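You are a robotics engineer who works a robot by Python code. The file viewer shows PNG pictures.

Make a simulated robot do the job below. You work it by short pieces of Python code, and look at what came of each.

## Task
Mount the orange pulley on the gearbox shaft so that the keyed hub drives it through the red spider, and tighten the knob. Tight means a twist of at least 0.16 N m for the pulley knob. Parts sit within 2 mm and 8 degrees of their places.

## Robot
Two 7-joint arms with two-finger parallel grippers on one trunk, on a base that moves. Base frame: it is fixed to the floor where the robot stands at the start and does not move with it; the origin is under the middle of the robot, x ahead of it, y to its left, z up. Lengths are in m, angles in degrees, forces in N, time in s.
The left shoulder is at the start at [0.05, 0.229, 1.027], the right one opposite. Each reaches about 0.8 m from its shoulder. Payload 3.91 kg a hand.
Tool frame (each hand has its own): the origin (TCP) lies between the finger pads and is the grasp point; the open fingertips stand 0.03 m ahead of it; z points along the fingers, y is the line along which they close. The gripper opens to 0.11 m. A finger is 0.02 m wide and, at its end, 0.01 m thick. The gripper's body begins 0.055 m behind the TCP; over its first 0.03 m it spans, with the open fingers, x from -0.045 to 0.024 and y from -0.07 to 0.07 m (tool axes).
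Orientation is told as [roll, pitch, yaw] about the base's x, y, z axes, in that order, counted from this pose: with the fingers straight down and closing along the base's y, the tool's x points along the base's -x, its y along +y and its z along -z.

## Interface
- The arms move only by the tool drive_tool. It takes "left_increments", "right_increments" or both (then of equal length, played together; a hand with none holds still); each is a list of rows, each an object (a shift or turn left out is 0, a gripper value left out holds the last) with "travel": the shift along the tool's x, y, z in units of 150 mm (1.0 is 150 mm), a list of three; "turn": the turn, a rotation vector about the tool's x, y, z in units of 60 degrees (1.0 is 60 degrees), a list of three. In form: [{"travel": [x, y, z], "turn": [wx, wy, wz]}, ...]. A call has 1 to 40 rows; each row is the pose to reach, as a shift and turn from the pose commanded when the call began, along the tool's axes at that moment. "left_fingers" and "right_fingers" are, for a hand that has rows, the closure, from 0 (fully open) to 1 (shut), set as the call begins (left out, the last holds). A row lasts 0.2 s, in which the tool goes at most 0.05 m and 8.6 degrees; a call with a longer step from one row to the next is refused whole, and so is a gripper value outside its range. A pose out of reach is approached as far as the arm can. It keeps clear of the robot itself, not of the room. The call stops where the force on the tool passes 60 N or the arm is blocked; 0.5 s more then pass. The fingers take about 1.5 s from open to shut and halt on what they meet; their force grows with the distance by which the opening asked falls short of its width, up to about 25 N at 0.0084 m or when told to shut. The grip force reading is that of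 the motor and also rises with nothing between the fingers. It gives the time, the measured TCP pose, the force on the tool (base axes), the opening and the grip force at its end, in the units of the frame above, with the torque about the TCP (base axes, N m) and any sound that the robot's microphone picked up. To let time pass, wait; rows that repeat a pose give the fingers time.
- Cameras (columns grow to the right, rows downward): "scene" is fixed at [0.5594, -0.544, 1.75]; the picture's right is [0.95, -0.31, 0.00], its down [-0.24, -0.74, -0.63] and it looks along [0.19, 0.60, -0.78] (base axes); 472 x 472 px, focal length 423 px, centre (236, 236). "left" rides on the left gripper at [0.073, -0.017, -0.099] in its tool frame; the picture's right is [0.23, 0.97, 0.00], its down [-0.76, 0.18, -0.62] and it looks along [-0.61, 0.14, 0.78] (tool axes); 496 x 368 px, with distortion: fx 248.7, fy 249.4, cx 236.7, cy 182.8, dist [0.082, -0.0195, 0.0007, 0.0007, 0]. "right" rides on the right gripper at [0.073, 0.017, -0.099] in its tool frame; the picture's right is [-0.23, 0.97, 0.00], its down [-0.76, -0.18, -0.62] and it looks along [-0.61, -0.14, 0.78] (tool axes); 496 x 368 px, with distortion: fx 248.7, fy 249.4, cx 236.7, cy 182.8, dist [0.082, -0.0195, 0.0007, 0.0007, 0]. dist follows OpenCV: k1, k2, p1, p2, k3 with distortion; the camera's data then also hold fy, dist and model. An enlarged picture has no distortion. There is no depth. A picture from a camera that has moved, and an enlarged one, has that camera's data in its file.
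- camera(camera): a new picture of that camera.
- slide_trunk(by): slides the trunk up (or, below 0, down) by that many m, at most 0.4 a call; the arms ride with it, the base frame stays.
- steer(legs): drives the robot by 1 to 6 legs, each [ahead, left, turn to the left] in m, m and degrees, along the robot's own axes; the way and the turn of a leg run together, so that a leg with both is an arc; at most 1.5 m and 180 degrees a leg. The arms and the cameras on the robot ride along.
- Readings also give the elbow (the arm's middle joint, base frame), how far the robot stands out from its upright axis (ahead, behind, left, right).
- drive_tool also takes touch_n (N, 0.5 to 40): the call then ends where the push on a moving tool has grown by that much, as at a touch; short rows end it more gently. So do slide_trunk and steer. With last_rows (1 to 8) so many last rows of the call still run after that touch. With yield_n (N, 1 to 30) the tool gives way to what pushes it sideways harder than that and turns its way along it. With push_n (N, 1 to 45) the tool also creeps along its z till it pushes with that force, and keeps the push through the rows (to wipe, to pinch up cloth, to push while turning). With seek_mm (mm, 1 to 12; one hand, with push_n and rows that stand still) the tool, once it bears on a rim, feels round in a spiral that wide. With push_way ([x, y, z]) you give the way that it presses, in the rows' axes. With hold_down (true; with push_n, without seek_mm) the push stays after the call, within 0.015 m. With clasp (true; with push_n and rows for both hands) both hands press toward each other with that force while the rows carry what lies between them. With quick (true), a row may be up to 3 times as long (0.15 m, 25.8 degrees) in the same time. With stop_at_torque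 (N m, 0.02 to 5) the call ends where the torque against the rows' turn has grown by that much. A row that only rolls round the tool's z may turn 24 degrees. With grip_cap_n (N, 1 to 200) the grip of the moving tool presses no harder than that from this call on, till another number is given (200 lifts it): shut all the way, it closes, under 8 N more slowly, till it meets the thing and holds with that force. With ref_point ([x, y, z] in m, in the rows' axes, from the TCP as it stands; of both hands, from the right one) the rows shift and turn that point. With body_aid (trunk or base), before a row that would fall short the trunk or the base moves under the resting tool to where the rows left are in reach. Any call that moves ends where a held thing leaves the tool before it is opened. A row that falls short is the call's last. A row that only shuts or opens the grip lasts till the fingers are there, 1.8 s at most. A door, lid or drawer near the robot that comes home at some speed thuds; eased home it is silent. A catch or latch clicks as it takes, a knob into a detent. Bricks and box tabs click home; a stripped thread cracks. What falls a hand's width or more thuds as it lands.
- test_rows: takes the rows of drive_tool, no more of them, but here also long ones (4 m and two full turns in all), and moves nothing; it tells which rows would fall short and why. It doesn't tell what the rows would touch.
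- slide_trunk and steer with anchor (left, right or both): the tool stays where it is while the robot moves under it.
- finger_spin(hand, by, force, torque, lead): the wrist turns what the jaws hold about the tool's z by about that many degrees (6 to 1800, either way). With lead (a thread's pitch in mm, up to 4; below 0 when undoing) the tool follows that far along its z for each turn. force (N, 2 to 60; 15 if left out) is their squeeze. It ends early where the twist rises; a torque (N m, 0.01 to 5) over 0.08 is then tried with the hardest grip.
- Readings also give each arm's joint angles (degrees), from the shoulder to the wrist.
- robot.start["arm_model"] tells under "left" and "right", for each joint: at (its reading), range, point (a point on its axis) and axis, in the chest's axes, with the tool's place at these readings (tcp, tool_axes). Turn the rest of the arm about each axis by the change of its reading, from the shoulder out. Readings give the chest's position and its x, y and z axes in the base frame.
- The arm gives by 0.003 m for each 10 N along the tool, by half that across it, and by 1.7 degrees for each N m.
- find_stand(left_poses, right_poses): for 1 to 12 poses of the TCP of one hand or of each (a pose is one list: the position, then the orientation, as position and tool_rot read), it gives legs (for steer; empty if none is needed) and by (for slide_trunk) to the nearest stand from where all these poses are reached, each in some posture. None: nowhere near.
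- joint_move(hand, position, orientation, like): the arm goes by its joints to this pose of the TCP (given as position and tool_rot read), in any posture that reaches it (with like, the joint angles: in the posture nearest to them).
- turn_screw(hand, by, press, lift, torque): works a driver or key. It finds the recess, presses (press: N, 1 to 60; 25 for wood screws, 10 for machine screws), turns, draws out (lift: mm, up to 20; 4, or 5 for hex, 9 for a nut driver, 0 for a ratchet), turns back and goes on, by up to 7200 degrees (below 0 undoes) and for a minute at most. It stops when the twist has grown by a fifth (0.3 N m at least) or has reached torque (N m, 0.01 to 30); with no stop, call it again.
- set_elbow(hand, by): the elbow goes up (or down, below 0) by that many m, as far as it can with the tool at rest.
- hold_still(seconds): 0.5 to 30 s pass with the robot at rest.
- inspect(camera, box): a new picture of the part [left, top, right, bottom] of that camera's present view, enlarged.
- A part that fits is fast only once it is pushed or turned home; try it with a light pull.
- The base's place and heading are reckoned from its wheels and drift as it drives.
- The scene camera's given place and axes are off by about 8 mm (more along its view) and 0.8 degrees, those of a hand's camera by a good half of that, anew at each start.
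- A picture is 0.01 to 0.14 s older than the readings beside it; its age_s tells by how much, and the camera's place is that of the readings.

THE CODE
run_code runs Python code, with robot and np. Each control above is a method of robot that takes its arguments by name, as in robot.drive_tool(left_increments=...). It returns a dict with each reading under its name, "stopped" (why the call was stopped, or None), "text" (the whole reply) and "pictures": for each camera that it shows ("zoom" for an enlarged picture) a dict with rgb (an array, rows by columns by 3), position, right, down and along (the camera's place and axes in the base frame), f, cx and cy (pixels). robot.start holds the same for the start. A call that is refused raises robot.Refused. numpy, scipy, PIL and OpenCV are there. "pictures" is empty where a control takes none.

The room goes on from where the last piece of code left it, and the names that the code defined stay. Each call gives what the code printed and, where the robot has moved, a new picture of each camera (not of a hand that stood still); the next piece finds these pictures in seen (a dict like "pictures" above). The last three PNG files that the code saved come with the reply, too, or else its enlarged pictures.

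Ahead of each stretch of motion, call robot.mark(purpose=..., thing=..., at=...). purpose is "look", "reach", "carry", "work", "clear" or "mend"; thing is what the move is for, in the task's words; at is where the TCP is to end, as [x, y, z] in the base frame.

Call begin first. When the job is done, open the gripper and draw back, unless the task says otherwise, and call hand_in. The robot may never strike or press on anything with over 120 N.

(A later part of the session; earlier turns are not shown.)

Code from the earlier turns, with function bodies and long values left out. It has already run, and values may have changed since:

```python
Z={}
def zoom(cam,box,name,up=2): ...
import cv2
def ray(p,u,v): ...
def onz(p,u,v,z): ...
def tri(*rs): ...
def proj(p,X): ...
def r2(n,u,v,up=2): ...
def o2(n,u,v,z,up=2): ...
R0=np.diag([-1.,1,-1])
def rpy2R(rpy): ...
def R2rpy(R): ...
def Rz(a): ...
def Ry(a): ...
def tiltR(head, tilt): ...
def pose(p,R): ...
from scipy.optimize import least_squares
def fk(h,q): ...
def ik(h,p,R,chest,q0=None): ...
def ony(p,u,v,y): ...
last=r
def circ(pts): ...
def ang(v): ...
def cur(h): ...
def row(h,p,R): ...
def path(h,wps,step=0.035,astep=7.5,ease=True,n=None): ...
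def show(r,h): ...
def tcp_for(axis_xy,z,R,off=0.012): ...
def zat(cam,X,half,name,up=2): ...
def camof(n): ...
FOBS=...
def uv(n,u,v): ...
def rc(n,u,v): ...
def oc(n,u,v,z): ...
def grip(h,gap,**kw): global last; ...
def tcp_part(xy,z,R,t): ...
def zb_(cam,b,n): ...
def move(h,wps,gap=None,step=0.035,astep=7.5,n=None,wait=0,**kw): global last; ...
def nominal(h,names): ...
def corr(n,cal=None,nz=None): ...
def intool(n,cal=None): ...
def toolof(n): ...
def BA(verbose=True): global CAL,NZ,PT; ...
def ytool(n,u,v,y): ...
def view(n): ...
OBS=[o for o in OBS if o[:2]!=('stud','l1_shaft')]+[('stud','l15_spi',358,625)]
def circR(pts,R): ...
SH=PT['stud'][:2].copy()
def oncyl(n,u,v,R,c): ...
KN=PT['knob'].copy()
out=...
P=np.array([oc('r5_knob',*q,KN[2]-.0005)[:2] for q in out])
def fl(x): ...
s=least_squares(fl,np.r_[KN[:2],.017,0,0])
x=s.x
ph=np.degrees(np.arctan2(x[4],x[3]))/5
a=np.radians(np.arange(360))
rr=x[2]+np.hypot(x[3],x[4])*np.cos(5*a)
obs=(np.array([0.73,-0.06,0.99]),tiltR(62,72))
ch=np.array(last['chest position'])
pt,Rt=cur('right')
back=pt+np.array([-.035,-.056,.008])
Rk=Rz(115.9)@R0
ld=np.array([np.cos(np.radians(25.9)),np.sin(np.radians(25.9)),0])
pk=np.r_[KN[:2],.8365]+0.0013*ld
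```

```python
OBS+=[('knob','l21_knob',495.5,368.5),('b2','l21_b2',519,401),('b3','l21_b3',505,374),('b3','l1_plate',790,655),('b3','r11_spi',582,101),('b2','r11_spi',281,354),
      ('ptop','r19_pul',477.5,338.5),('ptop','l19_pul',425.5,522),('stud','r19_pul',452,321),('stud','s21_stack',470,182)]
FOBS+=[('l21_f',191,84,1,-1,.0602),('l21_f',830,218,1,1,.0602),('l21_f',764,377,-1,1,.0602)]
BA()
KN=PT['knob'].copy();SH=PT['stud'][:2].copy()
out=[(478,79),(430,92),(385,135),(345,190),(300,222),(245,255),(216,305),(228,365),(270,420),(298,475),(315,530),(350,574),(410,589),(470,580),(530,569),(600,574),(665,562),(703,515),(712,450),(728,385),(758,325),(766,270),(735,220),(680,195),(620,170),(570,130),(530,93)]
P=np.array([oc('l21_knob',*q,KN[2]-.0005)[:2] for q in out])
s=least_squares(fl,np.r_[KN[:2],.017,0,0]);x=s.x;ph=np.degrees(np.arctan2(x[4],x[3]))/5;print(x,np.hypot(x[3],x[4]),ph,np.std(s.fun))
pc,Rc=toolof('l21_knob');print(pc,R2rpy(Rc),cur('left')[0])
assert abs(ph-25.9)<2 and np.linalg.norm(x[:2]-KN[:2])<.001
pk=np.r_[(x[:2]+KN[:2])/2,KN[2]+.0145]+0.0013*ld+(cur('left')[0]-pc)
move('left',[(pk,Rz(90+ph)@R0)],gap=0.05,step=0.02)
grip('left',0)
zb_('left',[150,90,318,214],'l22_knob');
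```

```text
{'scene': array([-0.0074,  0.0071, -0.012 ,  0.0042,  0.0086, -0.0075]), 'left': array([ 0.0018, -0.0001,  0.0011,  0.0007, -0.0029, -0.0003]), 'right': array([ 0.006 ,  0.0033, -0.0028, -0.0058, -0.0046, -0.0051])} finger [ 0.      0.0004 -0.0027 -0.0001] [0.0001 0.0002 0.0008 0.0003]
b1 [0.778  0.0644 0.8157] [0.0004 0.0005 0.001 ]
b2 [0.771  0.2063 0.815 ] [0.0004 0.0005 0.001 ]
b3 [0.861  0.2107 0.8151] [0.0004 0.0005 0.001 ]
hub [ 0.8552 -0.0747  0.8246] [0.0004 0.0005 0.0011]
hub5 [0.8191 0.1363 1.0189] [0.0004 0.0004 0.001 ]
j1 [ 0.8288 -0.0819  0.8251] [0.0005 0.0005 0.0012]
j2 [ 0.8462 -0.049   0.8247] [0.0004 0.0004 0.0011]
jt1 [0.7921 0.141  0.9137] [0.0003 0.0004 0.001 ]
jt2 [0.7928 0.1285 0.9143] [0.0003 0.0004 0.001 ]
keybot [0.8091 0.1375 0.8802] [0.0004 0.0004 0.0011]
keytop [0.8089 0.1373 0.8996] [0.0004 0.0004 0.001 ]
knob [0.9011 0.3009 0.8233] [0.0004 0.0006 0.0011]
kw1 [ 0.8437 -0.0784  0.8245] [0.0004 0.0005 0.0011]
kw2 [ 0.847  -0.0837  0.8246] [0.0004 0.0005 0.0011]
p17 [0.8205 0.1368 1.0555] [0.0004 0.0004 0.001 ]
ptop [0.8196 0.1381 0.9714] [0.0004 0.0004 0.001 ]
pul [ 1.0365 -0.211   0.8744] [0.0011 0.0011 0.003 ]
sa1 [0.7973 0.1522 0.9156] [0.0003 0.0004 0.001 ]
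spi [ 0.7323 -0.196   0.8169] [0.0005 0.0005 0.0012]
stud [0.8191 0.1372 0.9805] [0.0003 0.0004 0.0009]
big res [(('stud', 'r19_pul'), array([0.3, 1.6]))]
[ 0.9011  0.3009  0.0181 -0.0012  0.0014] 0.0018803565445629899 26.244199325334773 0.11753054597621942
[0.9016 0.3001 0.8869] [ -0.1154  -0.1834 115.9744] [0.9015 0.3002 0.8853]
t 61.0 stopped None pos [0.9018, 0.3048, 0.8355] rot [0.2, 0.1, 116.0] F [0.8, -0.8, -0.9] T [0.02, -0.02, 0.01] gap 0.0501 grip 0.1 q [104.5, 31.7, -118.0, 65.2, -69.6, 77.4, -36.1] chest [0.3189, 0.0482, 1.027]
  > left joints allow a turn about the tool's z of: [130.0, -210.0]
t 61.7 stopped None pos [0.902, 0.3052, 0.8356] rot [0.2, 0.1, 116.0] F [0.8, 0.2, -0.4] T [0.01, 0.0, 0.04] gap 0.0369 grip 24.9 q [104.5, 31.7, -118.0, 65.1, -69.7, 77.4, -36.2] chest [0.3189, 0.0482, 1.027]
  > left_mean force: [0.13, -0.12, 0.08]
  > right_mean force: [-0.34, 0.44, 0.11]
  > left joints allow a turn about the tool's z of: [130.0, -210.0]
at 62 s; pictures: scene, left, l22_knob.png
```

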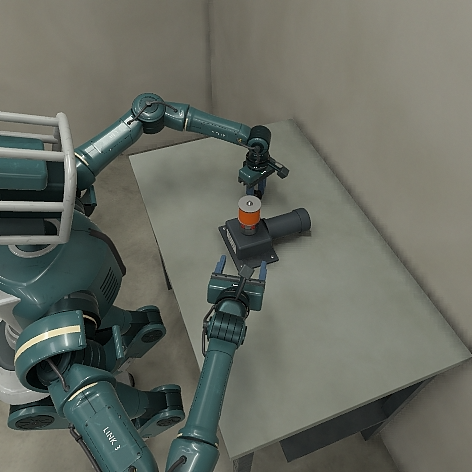

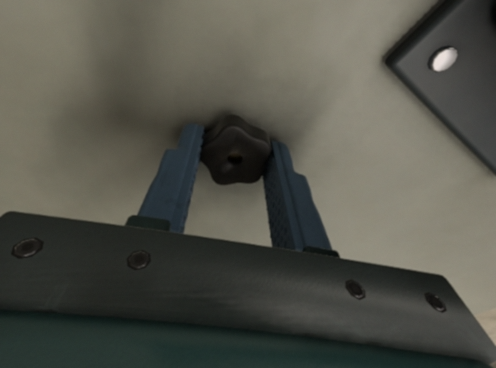

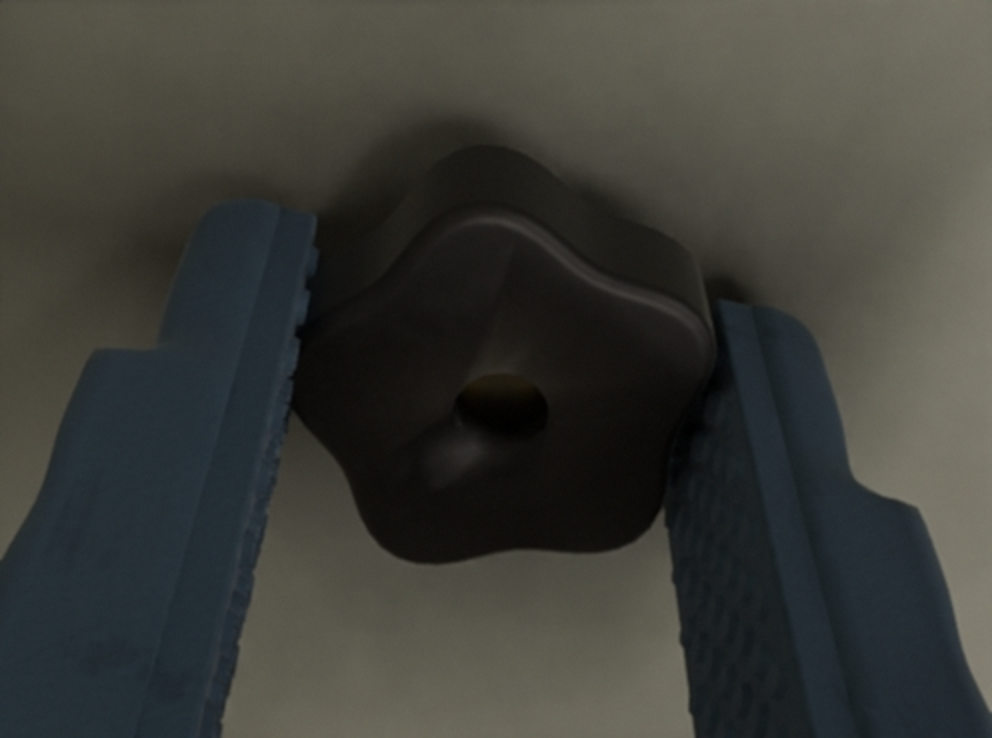

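```python
pt,Rt=cur('left');pc,Rc=toolof('l22_knob');print(pt,pc)
def ztool(n,u,v,z):
    o,d=ray(intool(n),*uv(n,u,v));return o+d*(z-o[2])/d[2]
out=[(490,204),(445,217),(410,250),(380,283),(340,306),(305,335),(292,410),(325,445),(348,480),(362,522),(390,553),(435,564),(480,557),(530,549),(585,552),(635,542),(663,505),(668,455),(685,410),(712,370),(712,335),(680,300),(640,283),(600,266),(560,234),(530,213)]
for zk in [.012,.013,.014,.015]:
    P=np.array([ztool('l22_knob',*q,zk+.0005)[:2] for q in out]);s=least_squares(fl,np.r_[0,0,.017,0,0]);print(zk,s.x,np.degrees(np.arctan2(s.x[4],s.x[3]))/5,np.std(s.fun),ztool('l22_knob',502,408,zk))
zk=((pt+pc)/2)[2]-KN[2]
kn_t=ztool('l22_knob',502,408,zk);print(kn_t)
Rs=Rz(244)@R0
pa=tcp_part(SH,1.006,Rs,kn_t)
wps=[(pt+[0,0,.05],Rz(135)@R0),(np.array([.875,.25,1.0]),Rz(185)@R0),(np.array([.832,.165,1.04]),Rz(226)@R0),(pa,Rs)]
t=robot.test_rows(left_increments=[row('left',*w) for w in path('left',wps,0.035,7.8)])['text'];print(t)
if t.startswith('every row'):
    robot.mark(purpose="carry",thing="pulley knob",at=[float(v) for v in pa-[0,0,.006]])
    move('left',wps,astep=7.8)
    zb_('left',[120,50,348,219],'l23_knob')
    zb_('right',[165,0,245,59],'r20_b')
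    zoom('scene',[226,178,274,226],'s23');
```

```text
[0.902  0.3052 0.8356] [0.9011 0.3029 0.8362]
0.012 [ 0.0023 -0.0001  0.0178 -0.     -0.0018] -18.24634106643321 0.20845501015860718 [ 0.0027 -0.0001  0.012 ]
0.013 [ 0.0017  0.0001  0.0179 -0.     -0.0018] -18.24634095845916 0.21033697834875403 [0.0021 0.0001 0.013 ]
0.014 [ 0.0011  0.0002  0.0181 -0.     -0.0018] -18.246342269024247 0.21221894653923135 [0.0014 0.0002 0.014 ]
0.015 [ 0.0004  0.0003  0.0182 -0.     -0.0019] -18.246342636436104 0.214100914729328 [0.0008 0.0003 0.015 ]
[0.0023 0.     0.0126]
every row is in reach
t 65.7 stopped None pos [0.8191, 0.133, 1.0201] rot [0.1, -0.2, -116.0] F [0.3, -0.2, 0.3] T [-0.03, 0.01, 0.01] gap 0.0369 grip 25.3 q [134.0, 13.7, -126.2, 75.6, -42.8, 83.1, 108.7] chest [0.3189, 0.0482, 1.0273]
  > left joints allow a turn about the tool's z of: [290.0, -70.0]
at 66 s; pictures: scene, left, l23_knob.png, r20_b.png, s23.png
```

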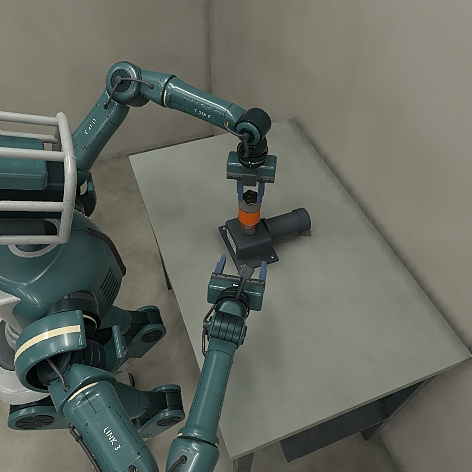

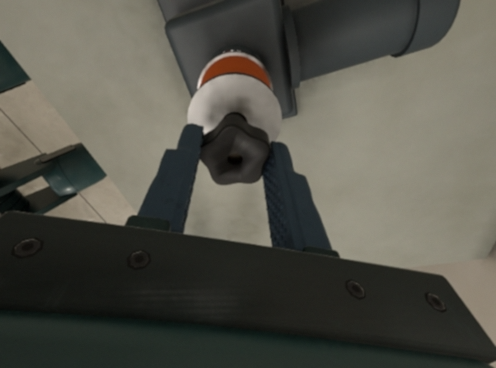

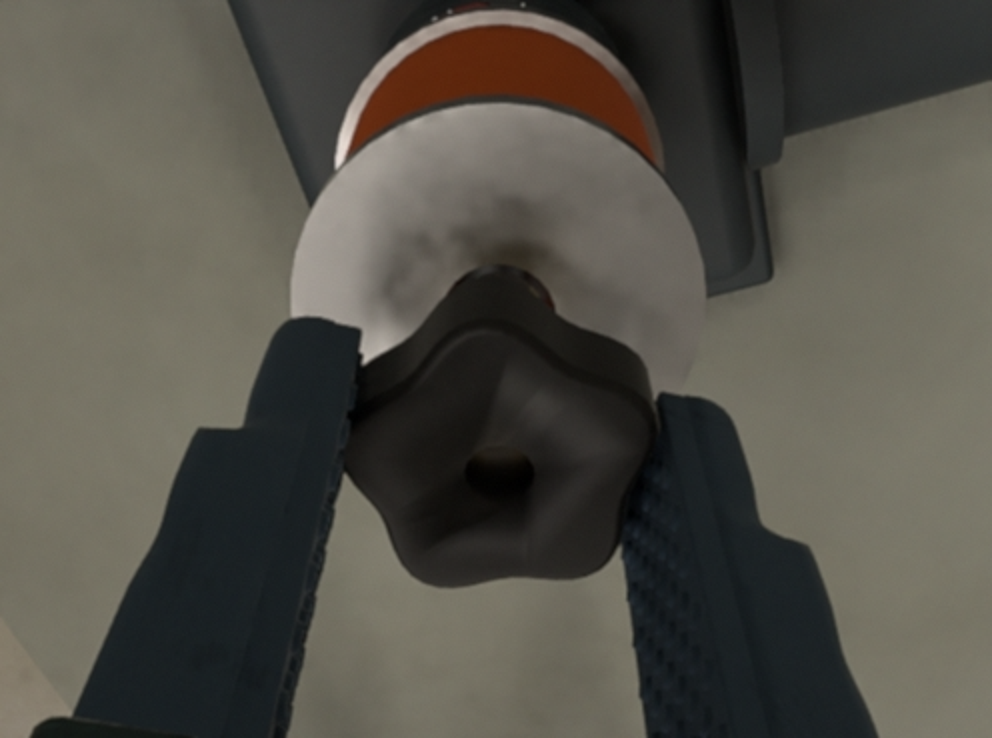

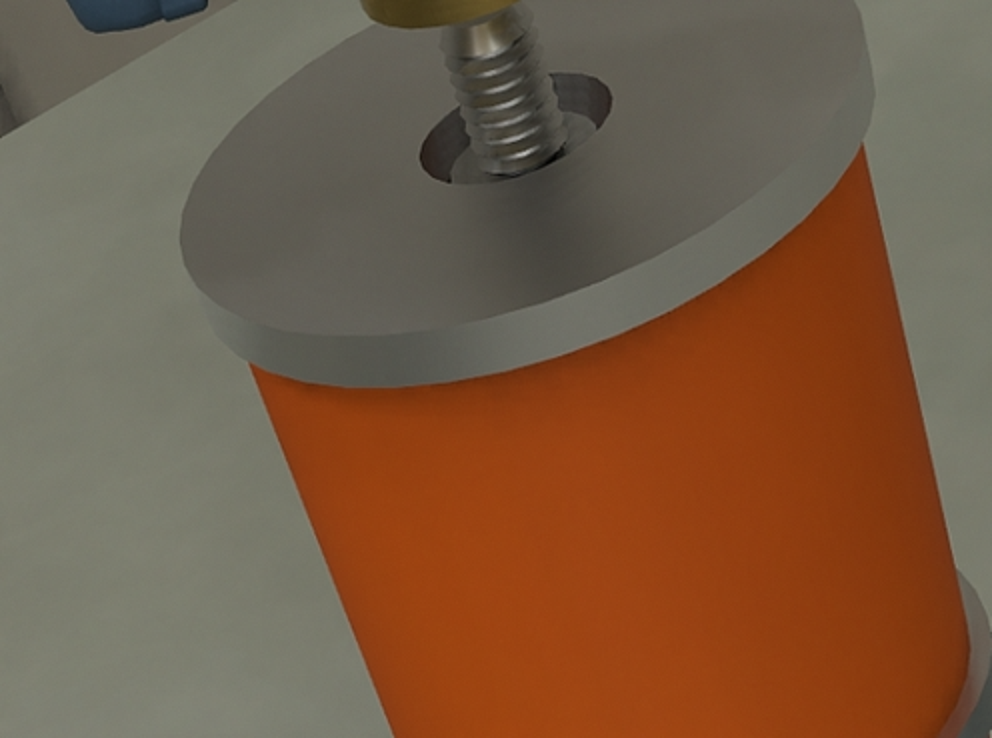

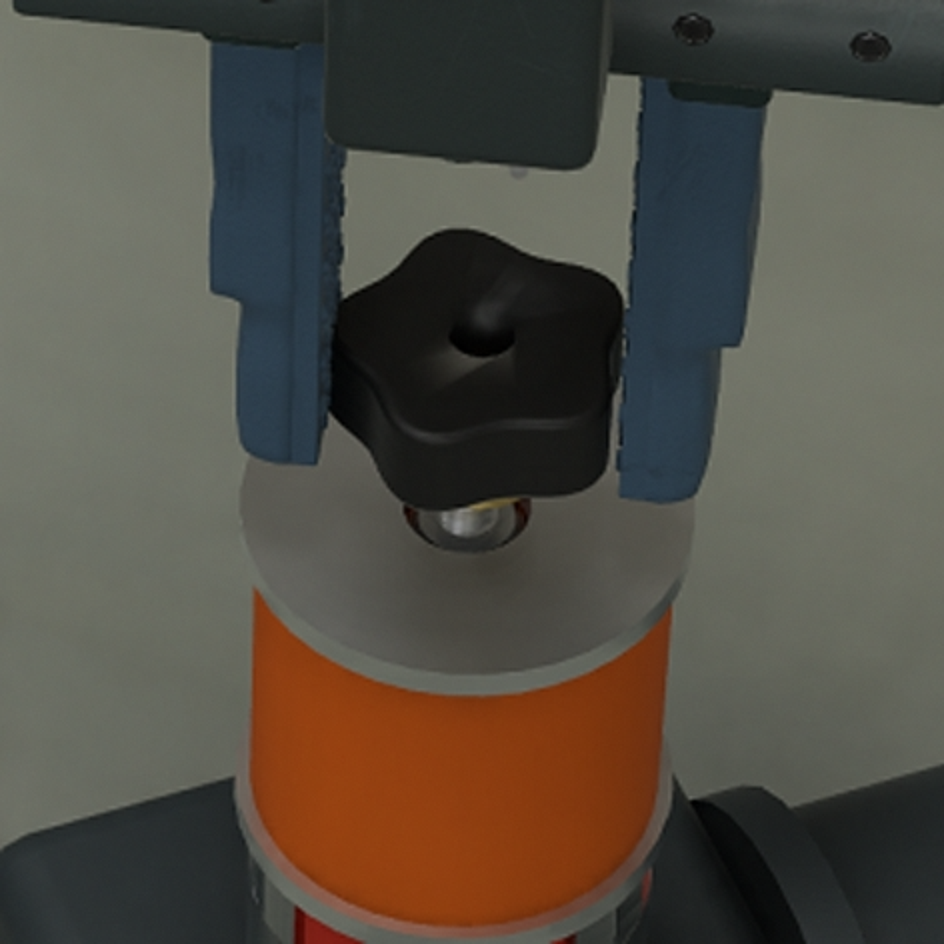

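```python
rimL=[(290,295),(300,232),(336,172),(410,121),(500,102),(590,122),(662,175),(698,240),(706,300),(697,360)]
rimS=[(240,228),(265,150),(350,88),(468,67),(590,93),(670,160),(695,240),(665,320),(580,381),(470,400),(350,374),(270,310)]
def cenray(n,pts,z):
    c,rr,e=circ([oc(n,*q,z) for q in pts]);o=corr(n)['position'];d=np.r_[c,z]-o;print(n,c,round(rr,5),round(e,5));return o,d/np.linalg.norm(d)
rimR=[(180,240),(205,163),(300,57),(230,308),(340,334),(500,311),(650,257),(780,175),(855,85),(862,35)]
a=cenray('l23_knob',rimL,.9714);b=cenray('s21_stack',rimS,.9714);c=cenray('r20_b',rimR,.9714)
PT3=tri(a,b);print(PT3,tri(a,b,c))
K3=tri(rc('l23_knob',499.5,472.5),rc('s23',482,333));print(K3,K3[0]-PT3[0])
print('stud in scene',oc('s21_stack',470,182,PT3[0][2]+.0091)-PT3[0])
print('knob dz to table', K3[0][2]-cur('left')[0][2], K3[0][2]-toolof('l23_knob')[0][2])
zs_=[oncyl('r20_b',*q,.004,circ([oc('r20_b',*q,.9714) for q in rimR])[0]) for q in [(484,69),(491,88),(498,107),(504,126),(511,144),(517,162)]];print(zs_)
for z in [.984,.986,.988]: print(z,circ([oc('r20_b',*q,z) for q in [(362,3),(366,14),(385,24),(420,28),(460,24),(495,13),(520,1)]]))
```

```text
l23_knob [0.8194 0.1378] 0.02964 0.0001
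s21_stack [0.8195 0.1375] 0.02954 0.00014
r20_b [0.819  0.1396] 0.03003 0.00045
(array([0.8194, 0.1377, 0.9712]), [6.907623706832332e-05, 6.907623706795331e-05]) (array([0.8191, 0.1378, 0.9717]), [0.00030715447668188073, 0.0005501063626636214, 0.0007602424690885631])
(array([0.819 , 0.1345, 1.006 ]), [1.1295056228840497e-05, 1.1295056228725566e-05]) [-0.0005 -0.0031  0.0347]
stud in scene [-0.     -0.0001  0.0091]
knob dz to table -0.014118388405606863 -0.013106188129201835
[(-128.8, np.float64(0.9773)), (-127.4, np.float64(0.9759)), (-125.9, np.float64(0.9745)), (-125.7, np.float64(0.973)), (-123.9, np.float64(0.9716)), (-123.2, np.float64(0.9702))]
0.984 (array([0.8186, 0.1368]), np.float64(0.009554971829705992), np.float64(9.793309735822065e-05))
0.986 (array([0.8167, 0.1316]), np.float64(0.009374314854590452), np.float64(9.608146478139109e-05))
0.988 (array([0.8148, 0.1265]), np.float64(0.009193657879745592), np.float64(9.422983220274912e-05))
at 66 s; pictures: none, as the robot has not moved
```

```python
kn_t=ztool('l22_knob',502,408,.0132);print(kn_t)
pt,Rt=cur('left')
d=np.array([0.0005,0.0030,0])
move('left',[(pt+d+[0,0,-.002],Rs),(pt+d+[0,0,-.012],Rs)],step=0.0015,touch_n=4)
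def views(k):
    zb_('left',[120,50,348,219],f'l{k}_knob')
    zb_('right',[165,0,245,59],f'r20_{k}')
    zoom('scene',[226,178,274,226],f's{k}');
views(24)
```

```text
[0.0019 0.0001 0.0132]
t 68.5 stopped stopped in row 11 (left hand): the force on the tool changed by as much as was asked; the commanded pose now lies on the row's line, as far along as the tool got pos [0.8181, 0.1364, 1.012] rot [0.1, 0.2, -116.2] F [0.2, -0.1, 0.2] T [0.04, 0.02, 0.03] gap 0.0369 grip 25.1 q [133.6, 14.0, -126.6, 76.7, -43.6, 82.3, 108.8] chest [0.3189, 0.0482, 1.0273]
  > left joints allow a turn about the tool's z of: [290.0, -70.0]
  > stopped in row 11 (left hand): the force on the tool changed by as much as was asked; the commanded pose now lies on the row's line, as far along as the tool got
at 68 s; pictures: scene, left, l24_knob.png, r20_24.png, s24.png
```

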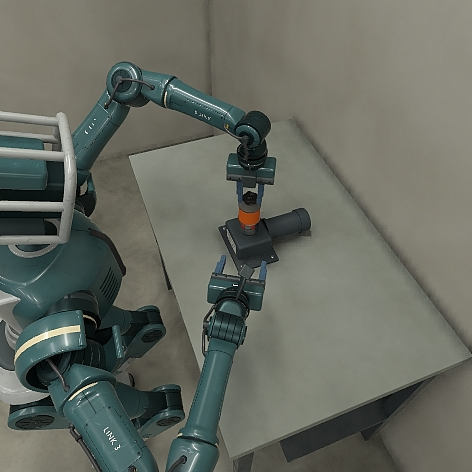

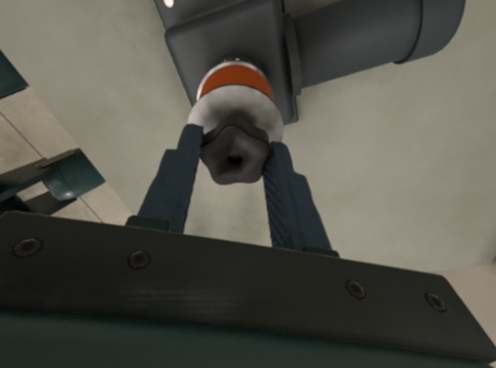

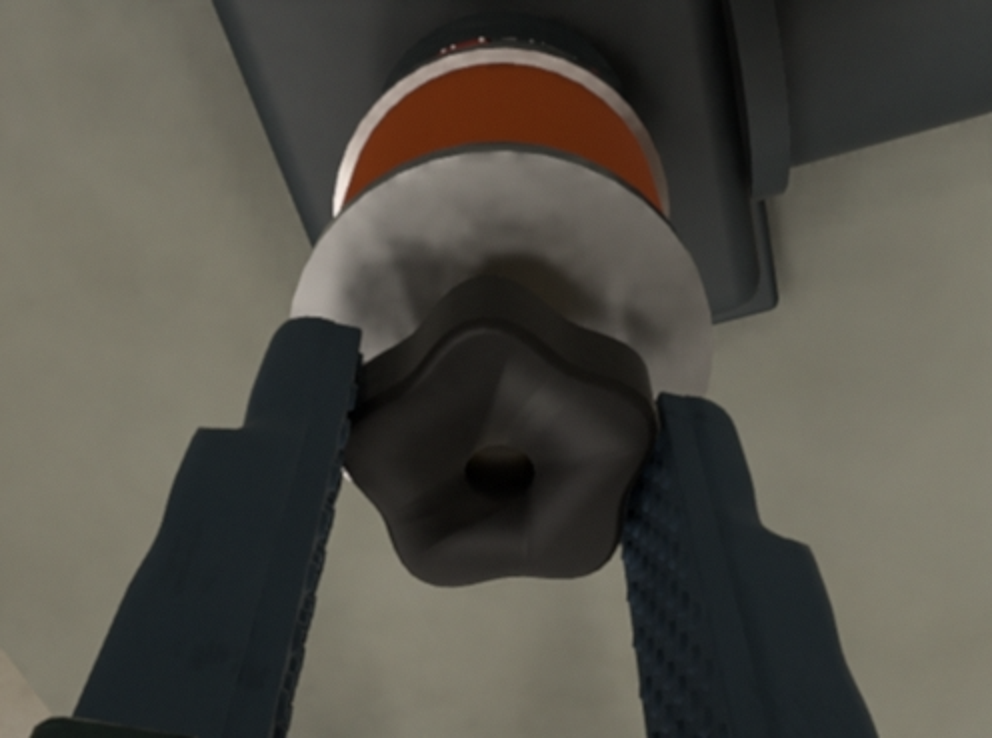

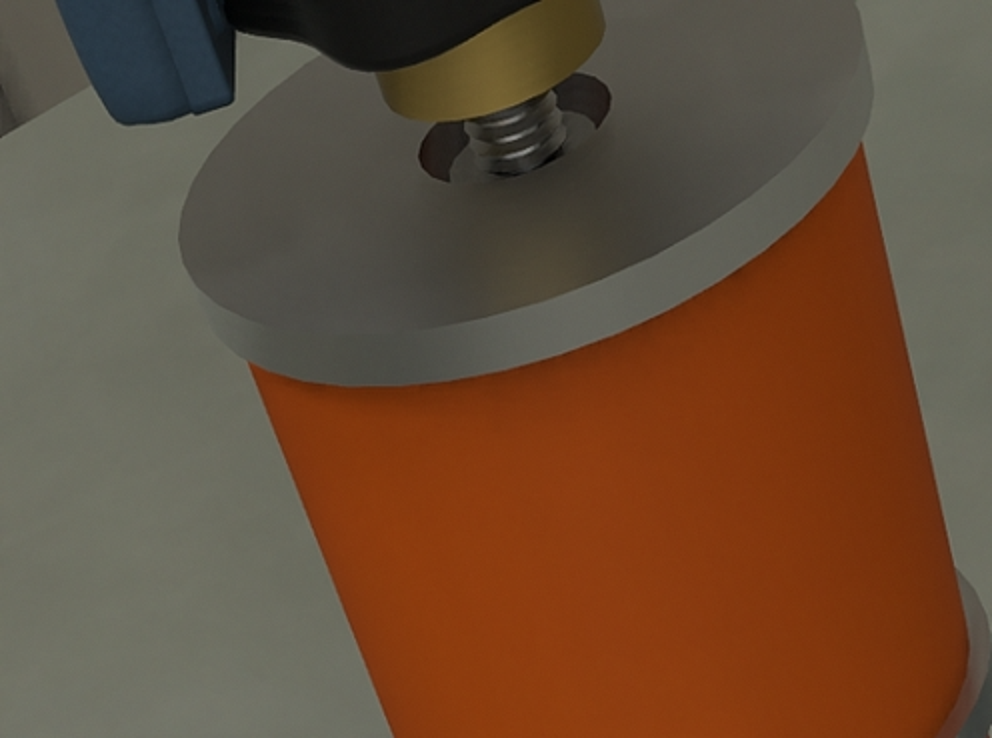

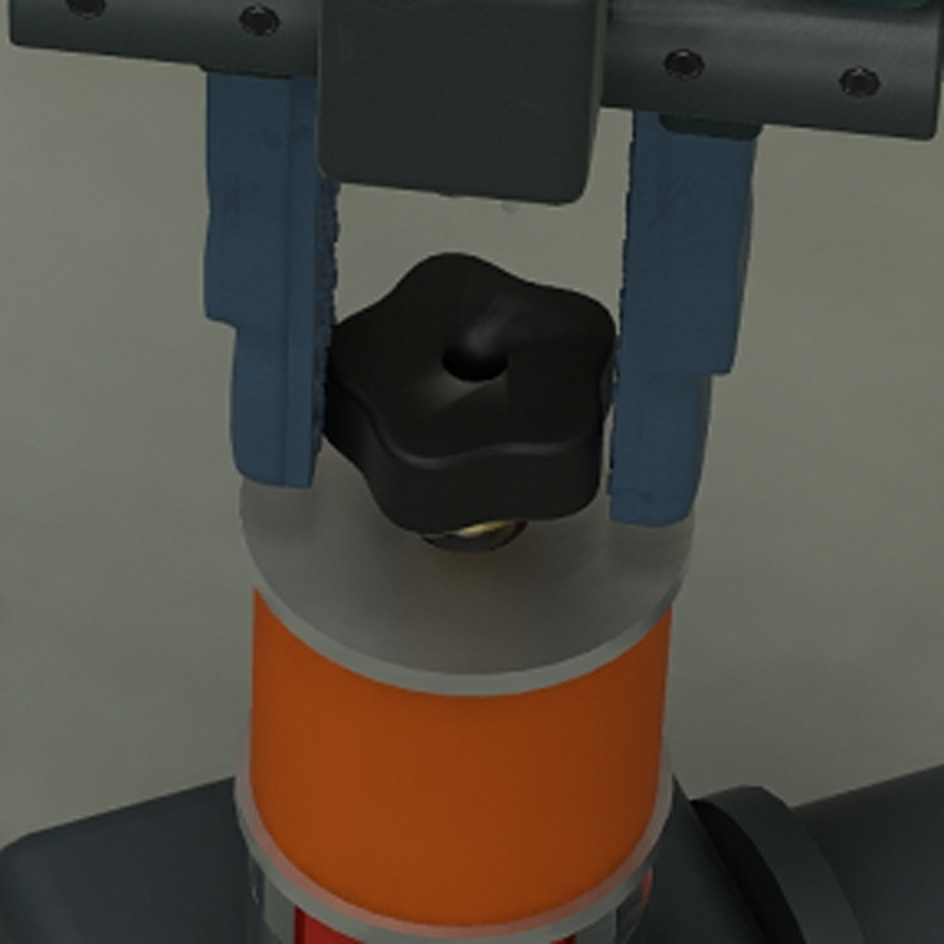

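```python
def knobz(n,u,v):
    o,d=rc(n,u,v);c=np.array([0.8194,0.1376]);t=(c-o[:2])@d[:2]/(d[:2]@d[:2]);return o+t*d
print('knob top',knobz('s24',475,357),tri(rc('l24_knob',499.5,472),rc('s24',475,357)))
def roll(h,deg,per,dz=0,ref=None,gap=None,wait=0,**kw):
    global last
    n=int(np.ceil(abs(deg)/per-1e-6))
    rows=[{"travel":[0,0,0]}]*wait+[{"travel":[0,0,dz*(i+1)/n/0.15],"turn":[0,0,deg*(i+1)/n/60]} for i in range(n)]
    a={h+'_increments':rows}
    if gap is not None: a[h+'_fingers']=float(np.clip(1-gap/0.11,0,1))
    if ref is not None: a['ref_point']=[float(v) for v in ref]
    last=robot.drive_tool(**a,**kw);show(last,h)
robot.mark(purpose="work",thing="pulley knob",at=[0.819,0.138,1.006])
ref=[kn_t[0],kn_t[1],0]
try:
    roll('left',252,14,ref=ref,push_n=3,stop_at_torque=0.15)
except robot.Refused as e:
    print('refused',e)
views(25)
```

```text
knob top [0.8194 0.1376 0.9986] (array([0.8194, 0.1383, 0.9979]), [0.0002907020078458349, 0.0002907020078456739])
t 72.5 stopped None pos [0.8199, 0.1383, 1.0112] rot [0.1, 0.0, -8.2] F [-2.7, 0.5, 2.1] T [-0.04, 0.05, 0.05] gap 0.0369 grip 24.8 q [110.2, 21.0, -88.6, 75.8, -73.6, 102.8, -131.5] chest [0.3185, 0.0483, 1.0273]
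  > left joints allow a turn about the tool's z of: [40.0, -320.0]
at 73 s; pictures: scene, left, l25_knob.png, r20_25.png, s25.png
```

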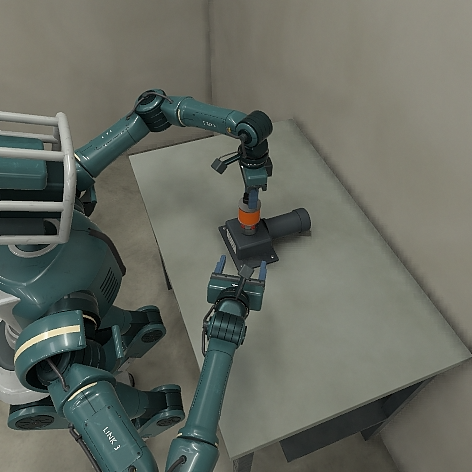

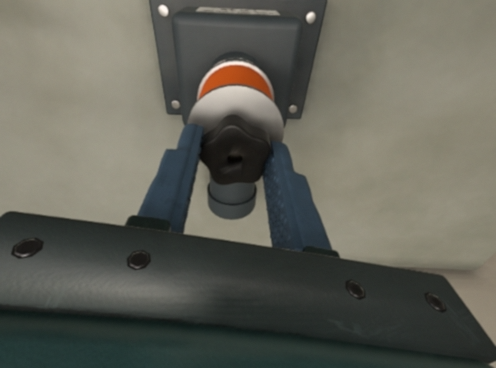

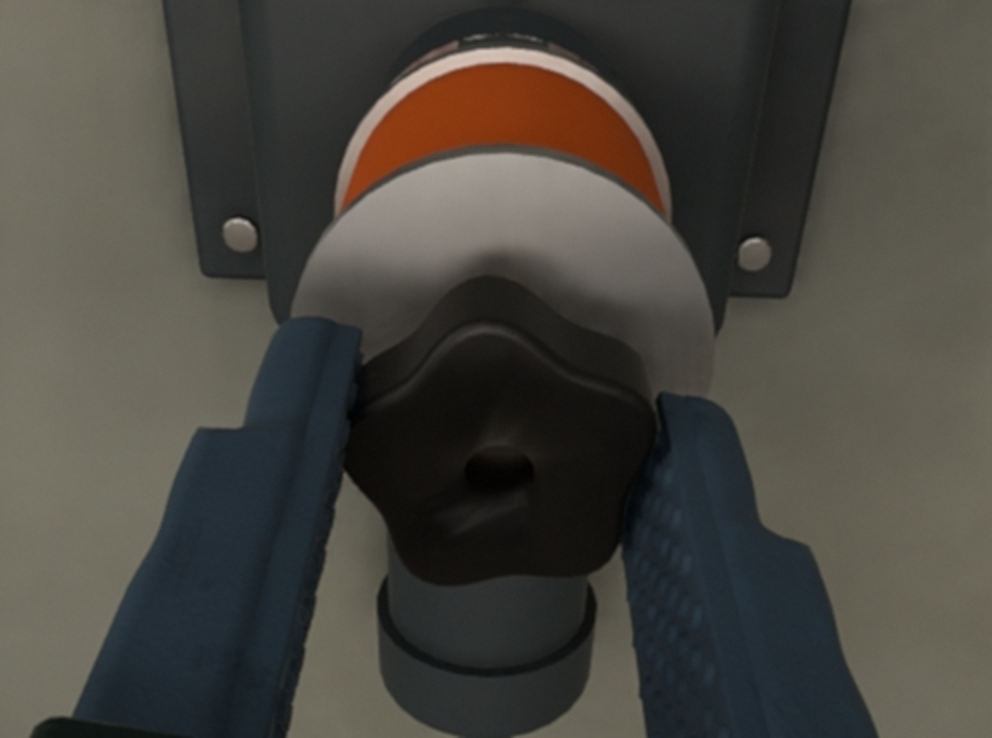

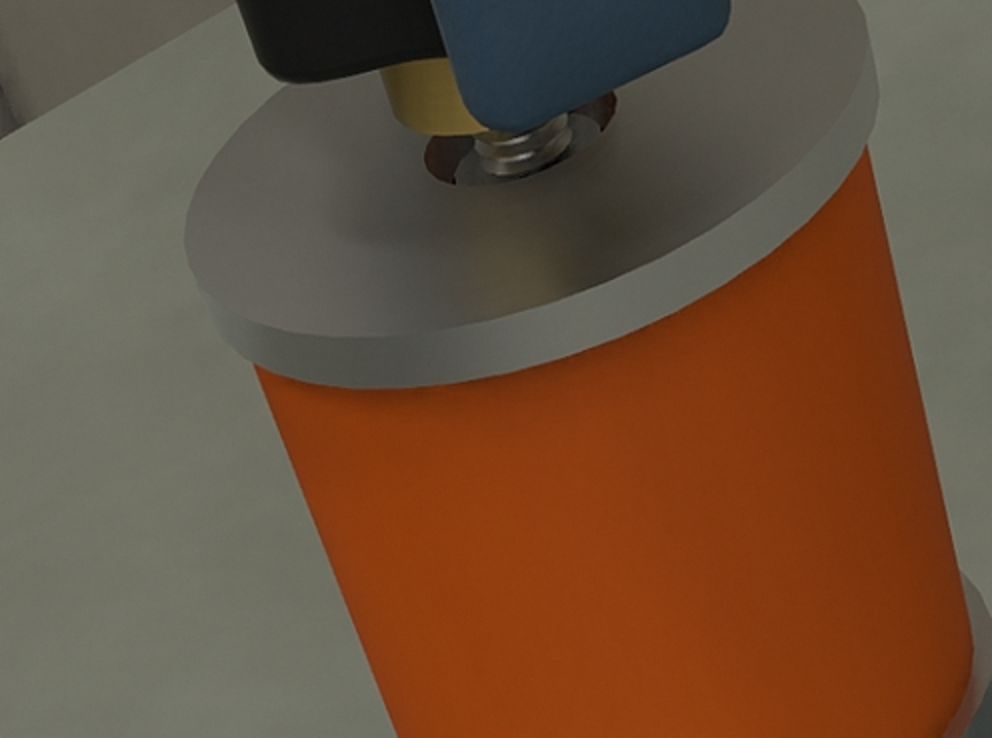

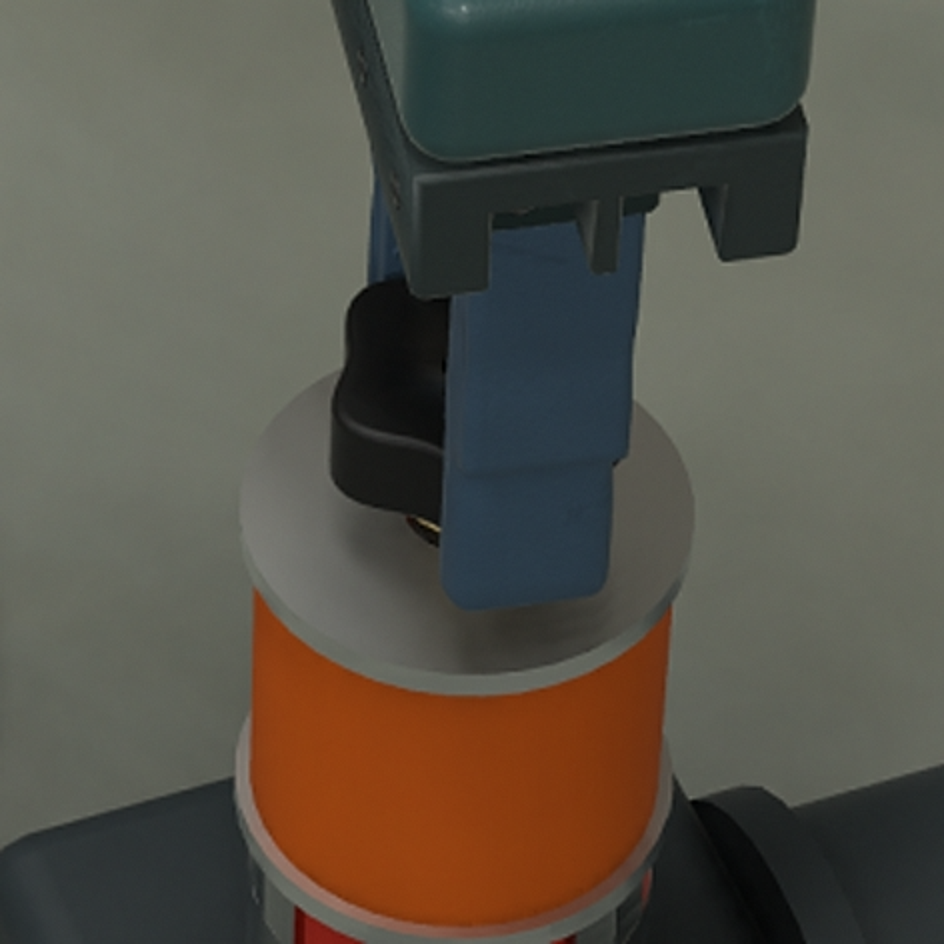

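```python
def back_and_grip(dz=0,dxy=(0,0)):
    global last
    n=12;Rt=cur('left')[1];dl=Rt.T@np.array([dxy[0],dxy[1],-dz])
    rows=[{"travel":[0,0,0]}]+[{"travel":[float(v) for v in dl*(i+1)/n/0.15],"turn":[0,0,-287.5*(i+1)/n/60]} for i in range(n)]
    last=robot.drive_tool(left_increments=rows,left_fingers=1-0.050/0.11,ref_point=[float(v) for v in ref]);show(last,'left')
try:
    back_and_grip(dz=-0.0006,dxy=(-0.0002,0))
    zb_('left',[120,50,348,219],'l26_open')
except robot.Refused as e:
    print('refused',e)
zb_('right',[165,0,245,59],'r20_26');zoom('scene',[226,178,274,226],'s26');
```

```text
t 75.8 stopped None pos [0.8206, 0.1352, 1.0114] rot [0.0, 0.1, -80.0] F [0.5, -0.1, 0.1] T [0.01, 0.02, 0.02] gap 0.05 grip 0.1 q [131.3, 15.0, -123.0, 76.0, -46.8, 84.2, 146.4] chest [0.3189, 0.0482, 1.027]
  > left joints allow a turn about the tool's z of: [330.0, -40.0]
at 76 s; pictures: scene, left, l26_open.png, r20_26.png, s26.png
```

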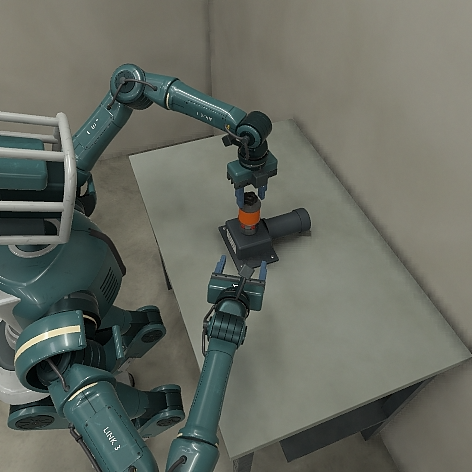

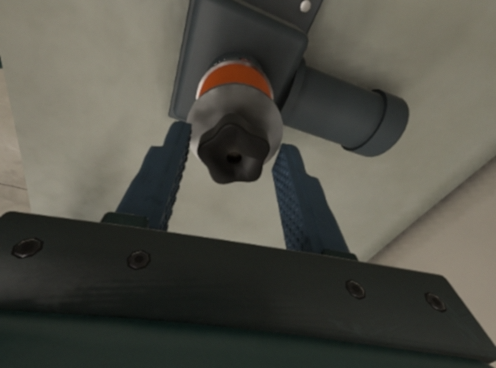

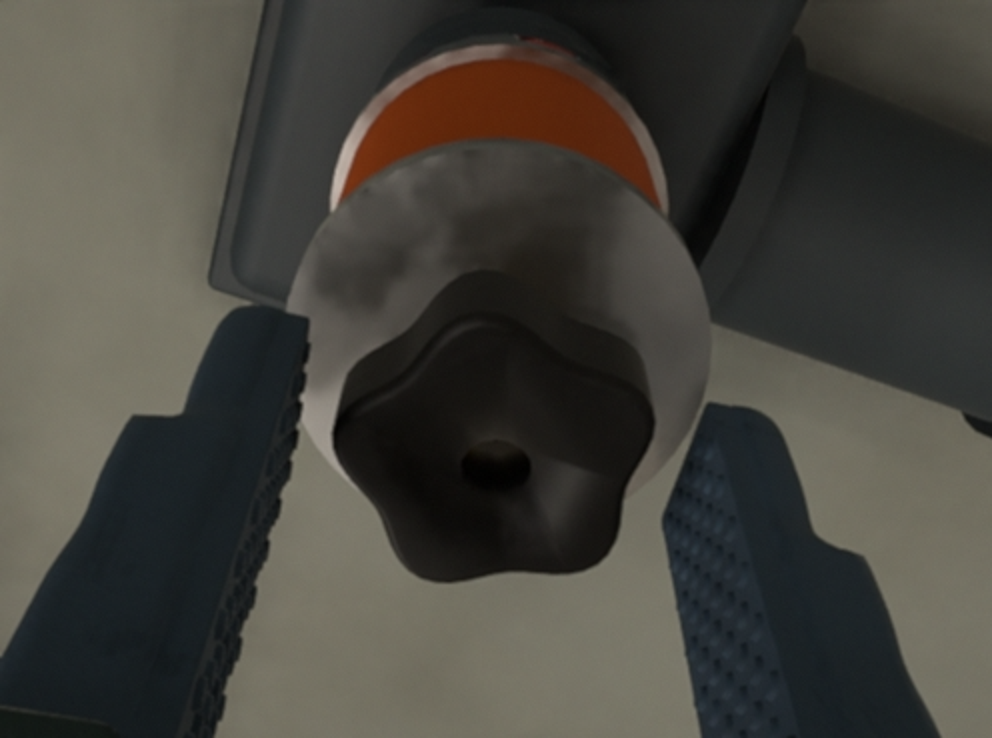

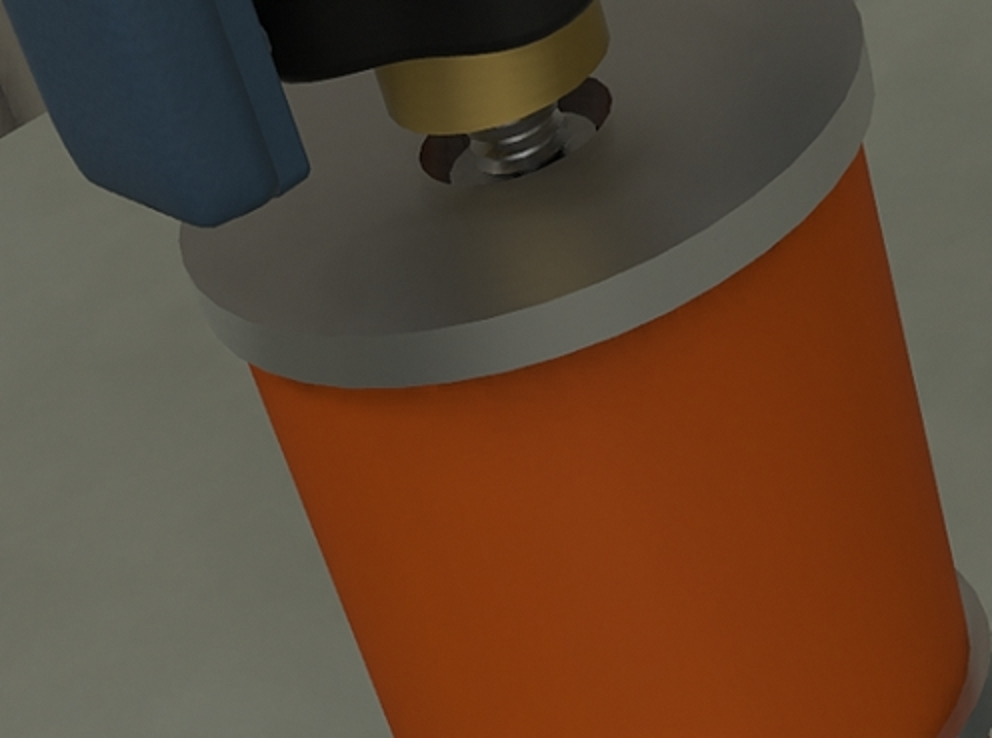

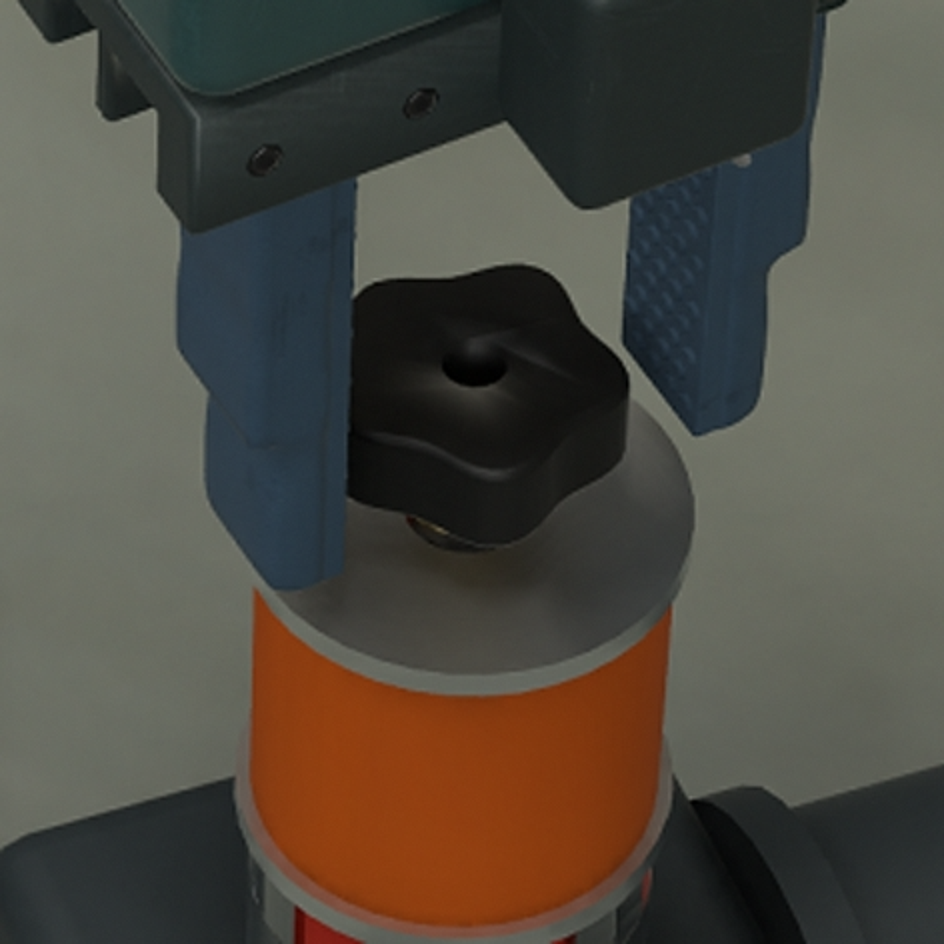

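```python
def edges(n):
    im=Z[n]['rgb'].astype(float);r,g,b=im[...,0],im[...,1],im[...,2]
    br=(g>1.45*b)&(r<1.5*g)&(r>1.05*g)&(r>30);org=(r>1.8*g)&(r>60)
    br=cv2.morphologyEx(br.astype(np.uint8),cv2.MORPH_OPEN,np.ones((5,9)));org=cv2.morphologyEx(org.astype(np.uint8),cv2.MORPH_OPEN,np.ones((15,15)))
    k,lab,st,_=cv2.connectedComponentsWithStats(br);i=1+np.argmax(st[1:,4]);br=lab==i
    cols=np.where(br.any(0))[0];cols=cols[12:-12:6]
    B=[(c,np.where(br[:,c])[0].max()+.5) for c in cols]
    O=[(c,np.where(org[:,c])[0].min()-.5) for c in range(140,420,14)]
    return B,O
def gapof(n):
    B,O=edges(n);p=corr(n)
    zf=0.9714-0.0032+0.001
    c,_=circR([onz(p,*q,zf) for q in O],.0296)
    zs=[oncyl(n,2*q[0]+.5,2*q[1]+.5,.0096,c)[1] for q in B]
    return round((np.median(zs)-zf-0.0032)*1000,2),round(np.std(zs)*1000,2)
print(gapof('r20_24'),gapof('r20_26'),knobz('s26',474.5,363))
grip('left',0)
roll('left',287.5,24,dz=0.0011,ref=ref,stop_at_torque=0.15)
zb_('right',[165,0,245,59],'r20_27');zb_('left',[120,50,348,219],'l27');
```

```text
(np.float64(6.0), np.float64(0.12)) (np.float64(5.1), np.float64(0.12)) [0.8194 0.1376 0.9975]
t 76.8 stopped None pos [0.8202, 0.135, 1.0112] rot [0.0, 0.2, -80.4] F [-0.5, 1.4, -0.1] T [0.01, 0.02, -0.05] gap 0.0371 grip 25.0 q [131.3, 15.1, -122.9, 76.1, -46.9, 84.2, 146.2] chest [0.3189, 0.0482, 1.027]
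  > left_mean force: [-0.35, -0.15, 0.27]
  > right_mean force: [-0.19, 0.04, -0.01]
  > left joints allow a turn about the tool's z of: [330.0, -40.0]
t 79.7 stopped None pos [0.8221, 0.1377, 1.0093] rot [0.1, -0.1, -8.2] F [0.4, 2.4, 1.5] T [-0.01, 0.02, 0.05] gap 0.0371 grip 25.2 q [110.2, 21.0, -88.9, 75.9, -73.6, 102.6, -131.6] chest [0.3202, 0.0483, 1.0268]
  > left joints allow a turn about the tool's z of: [40.0, -320.0]
at 80 s; pictures: scene, left, r20_27.png, l27.png
```

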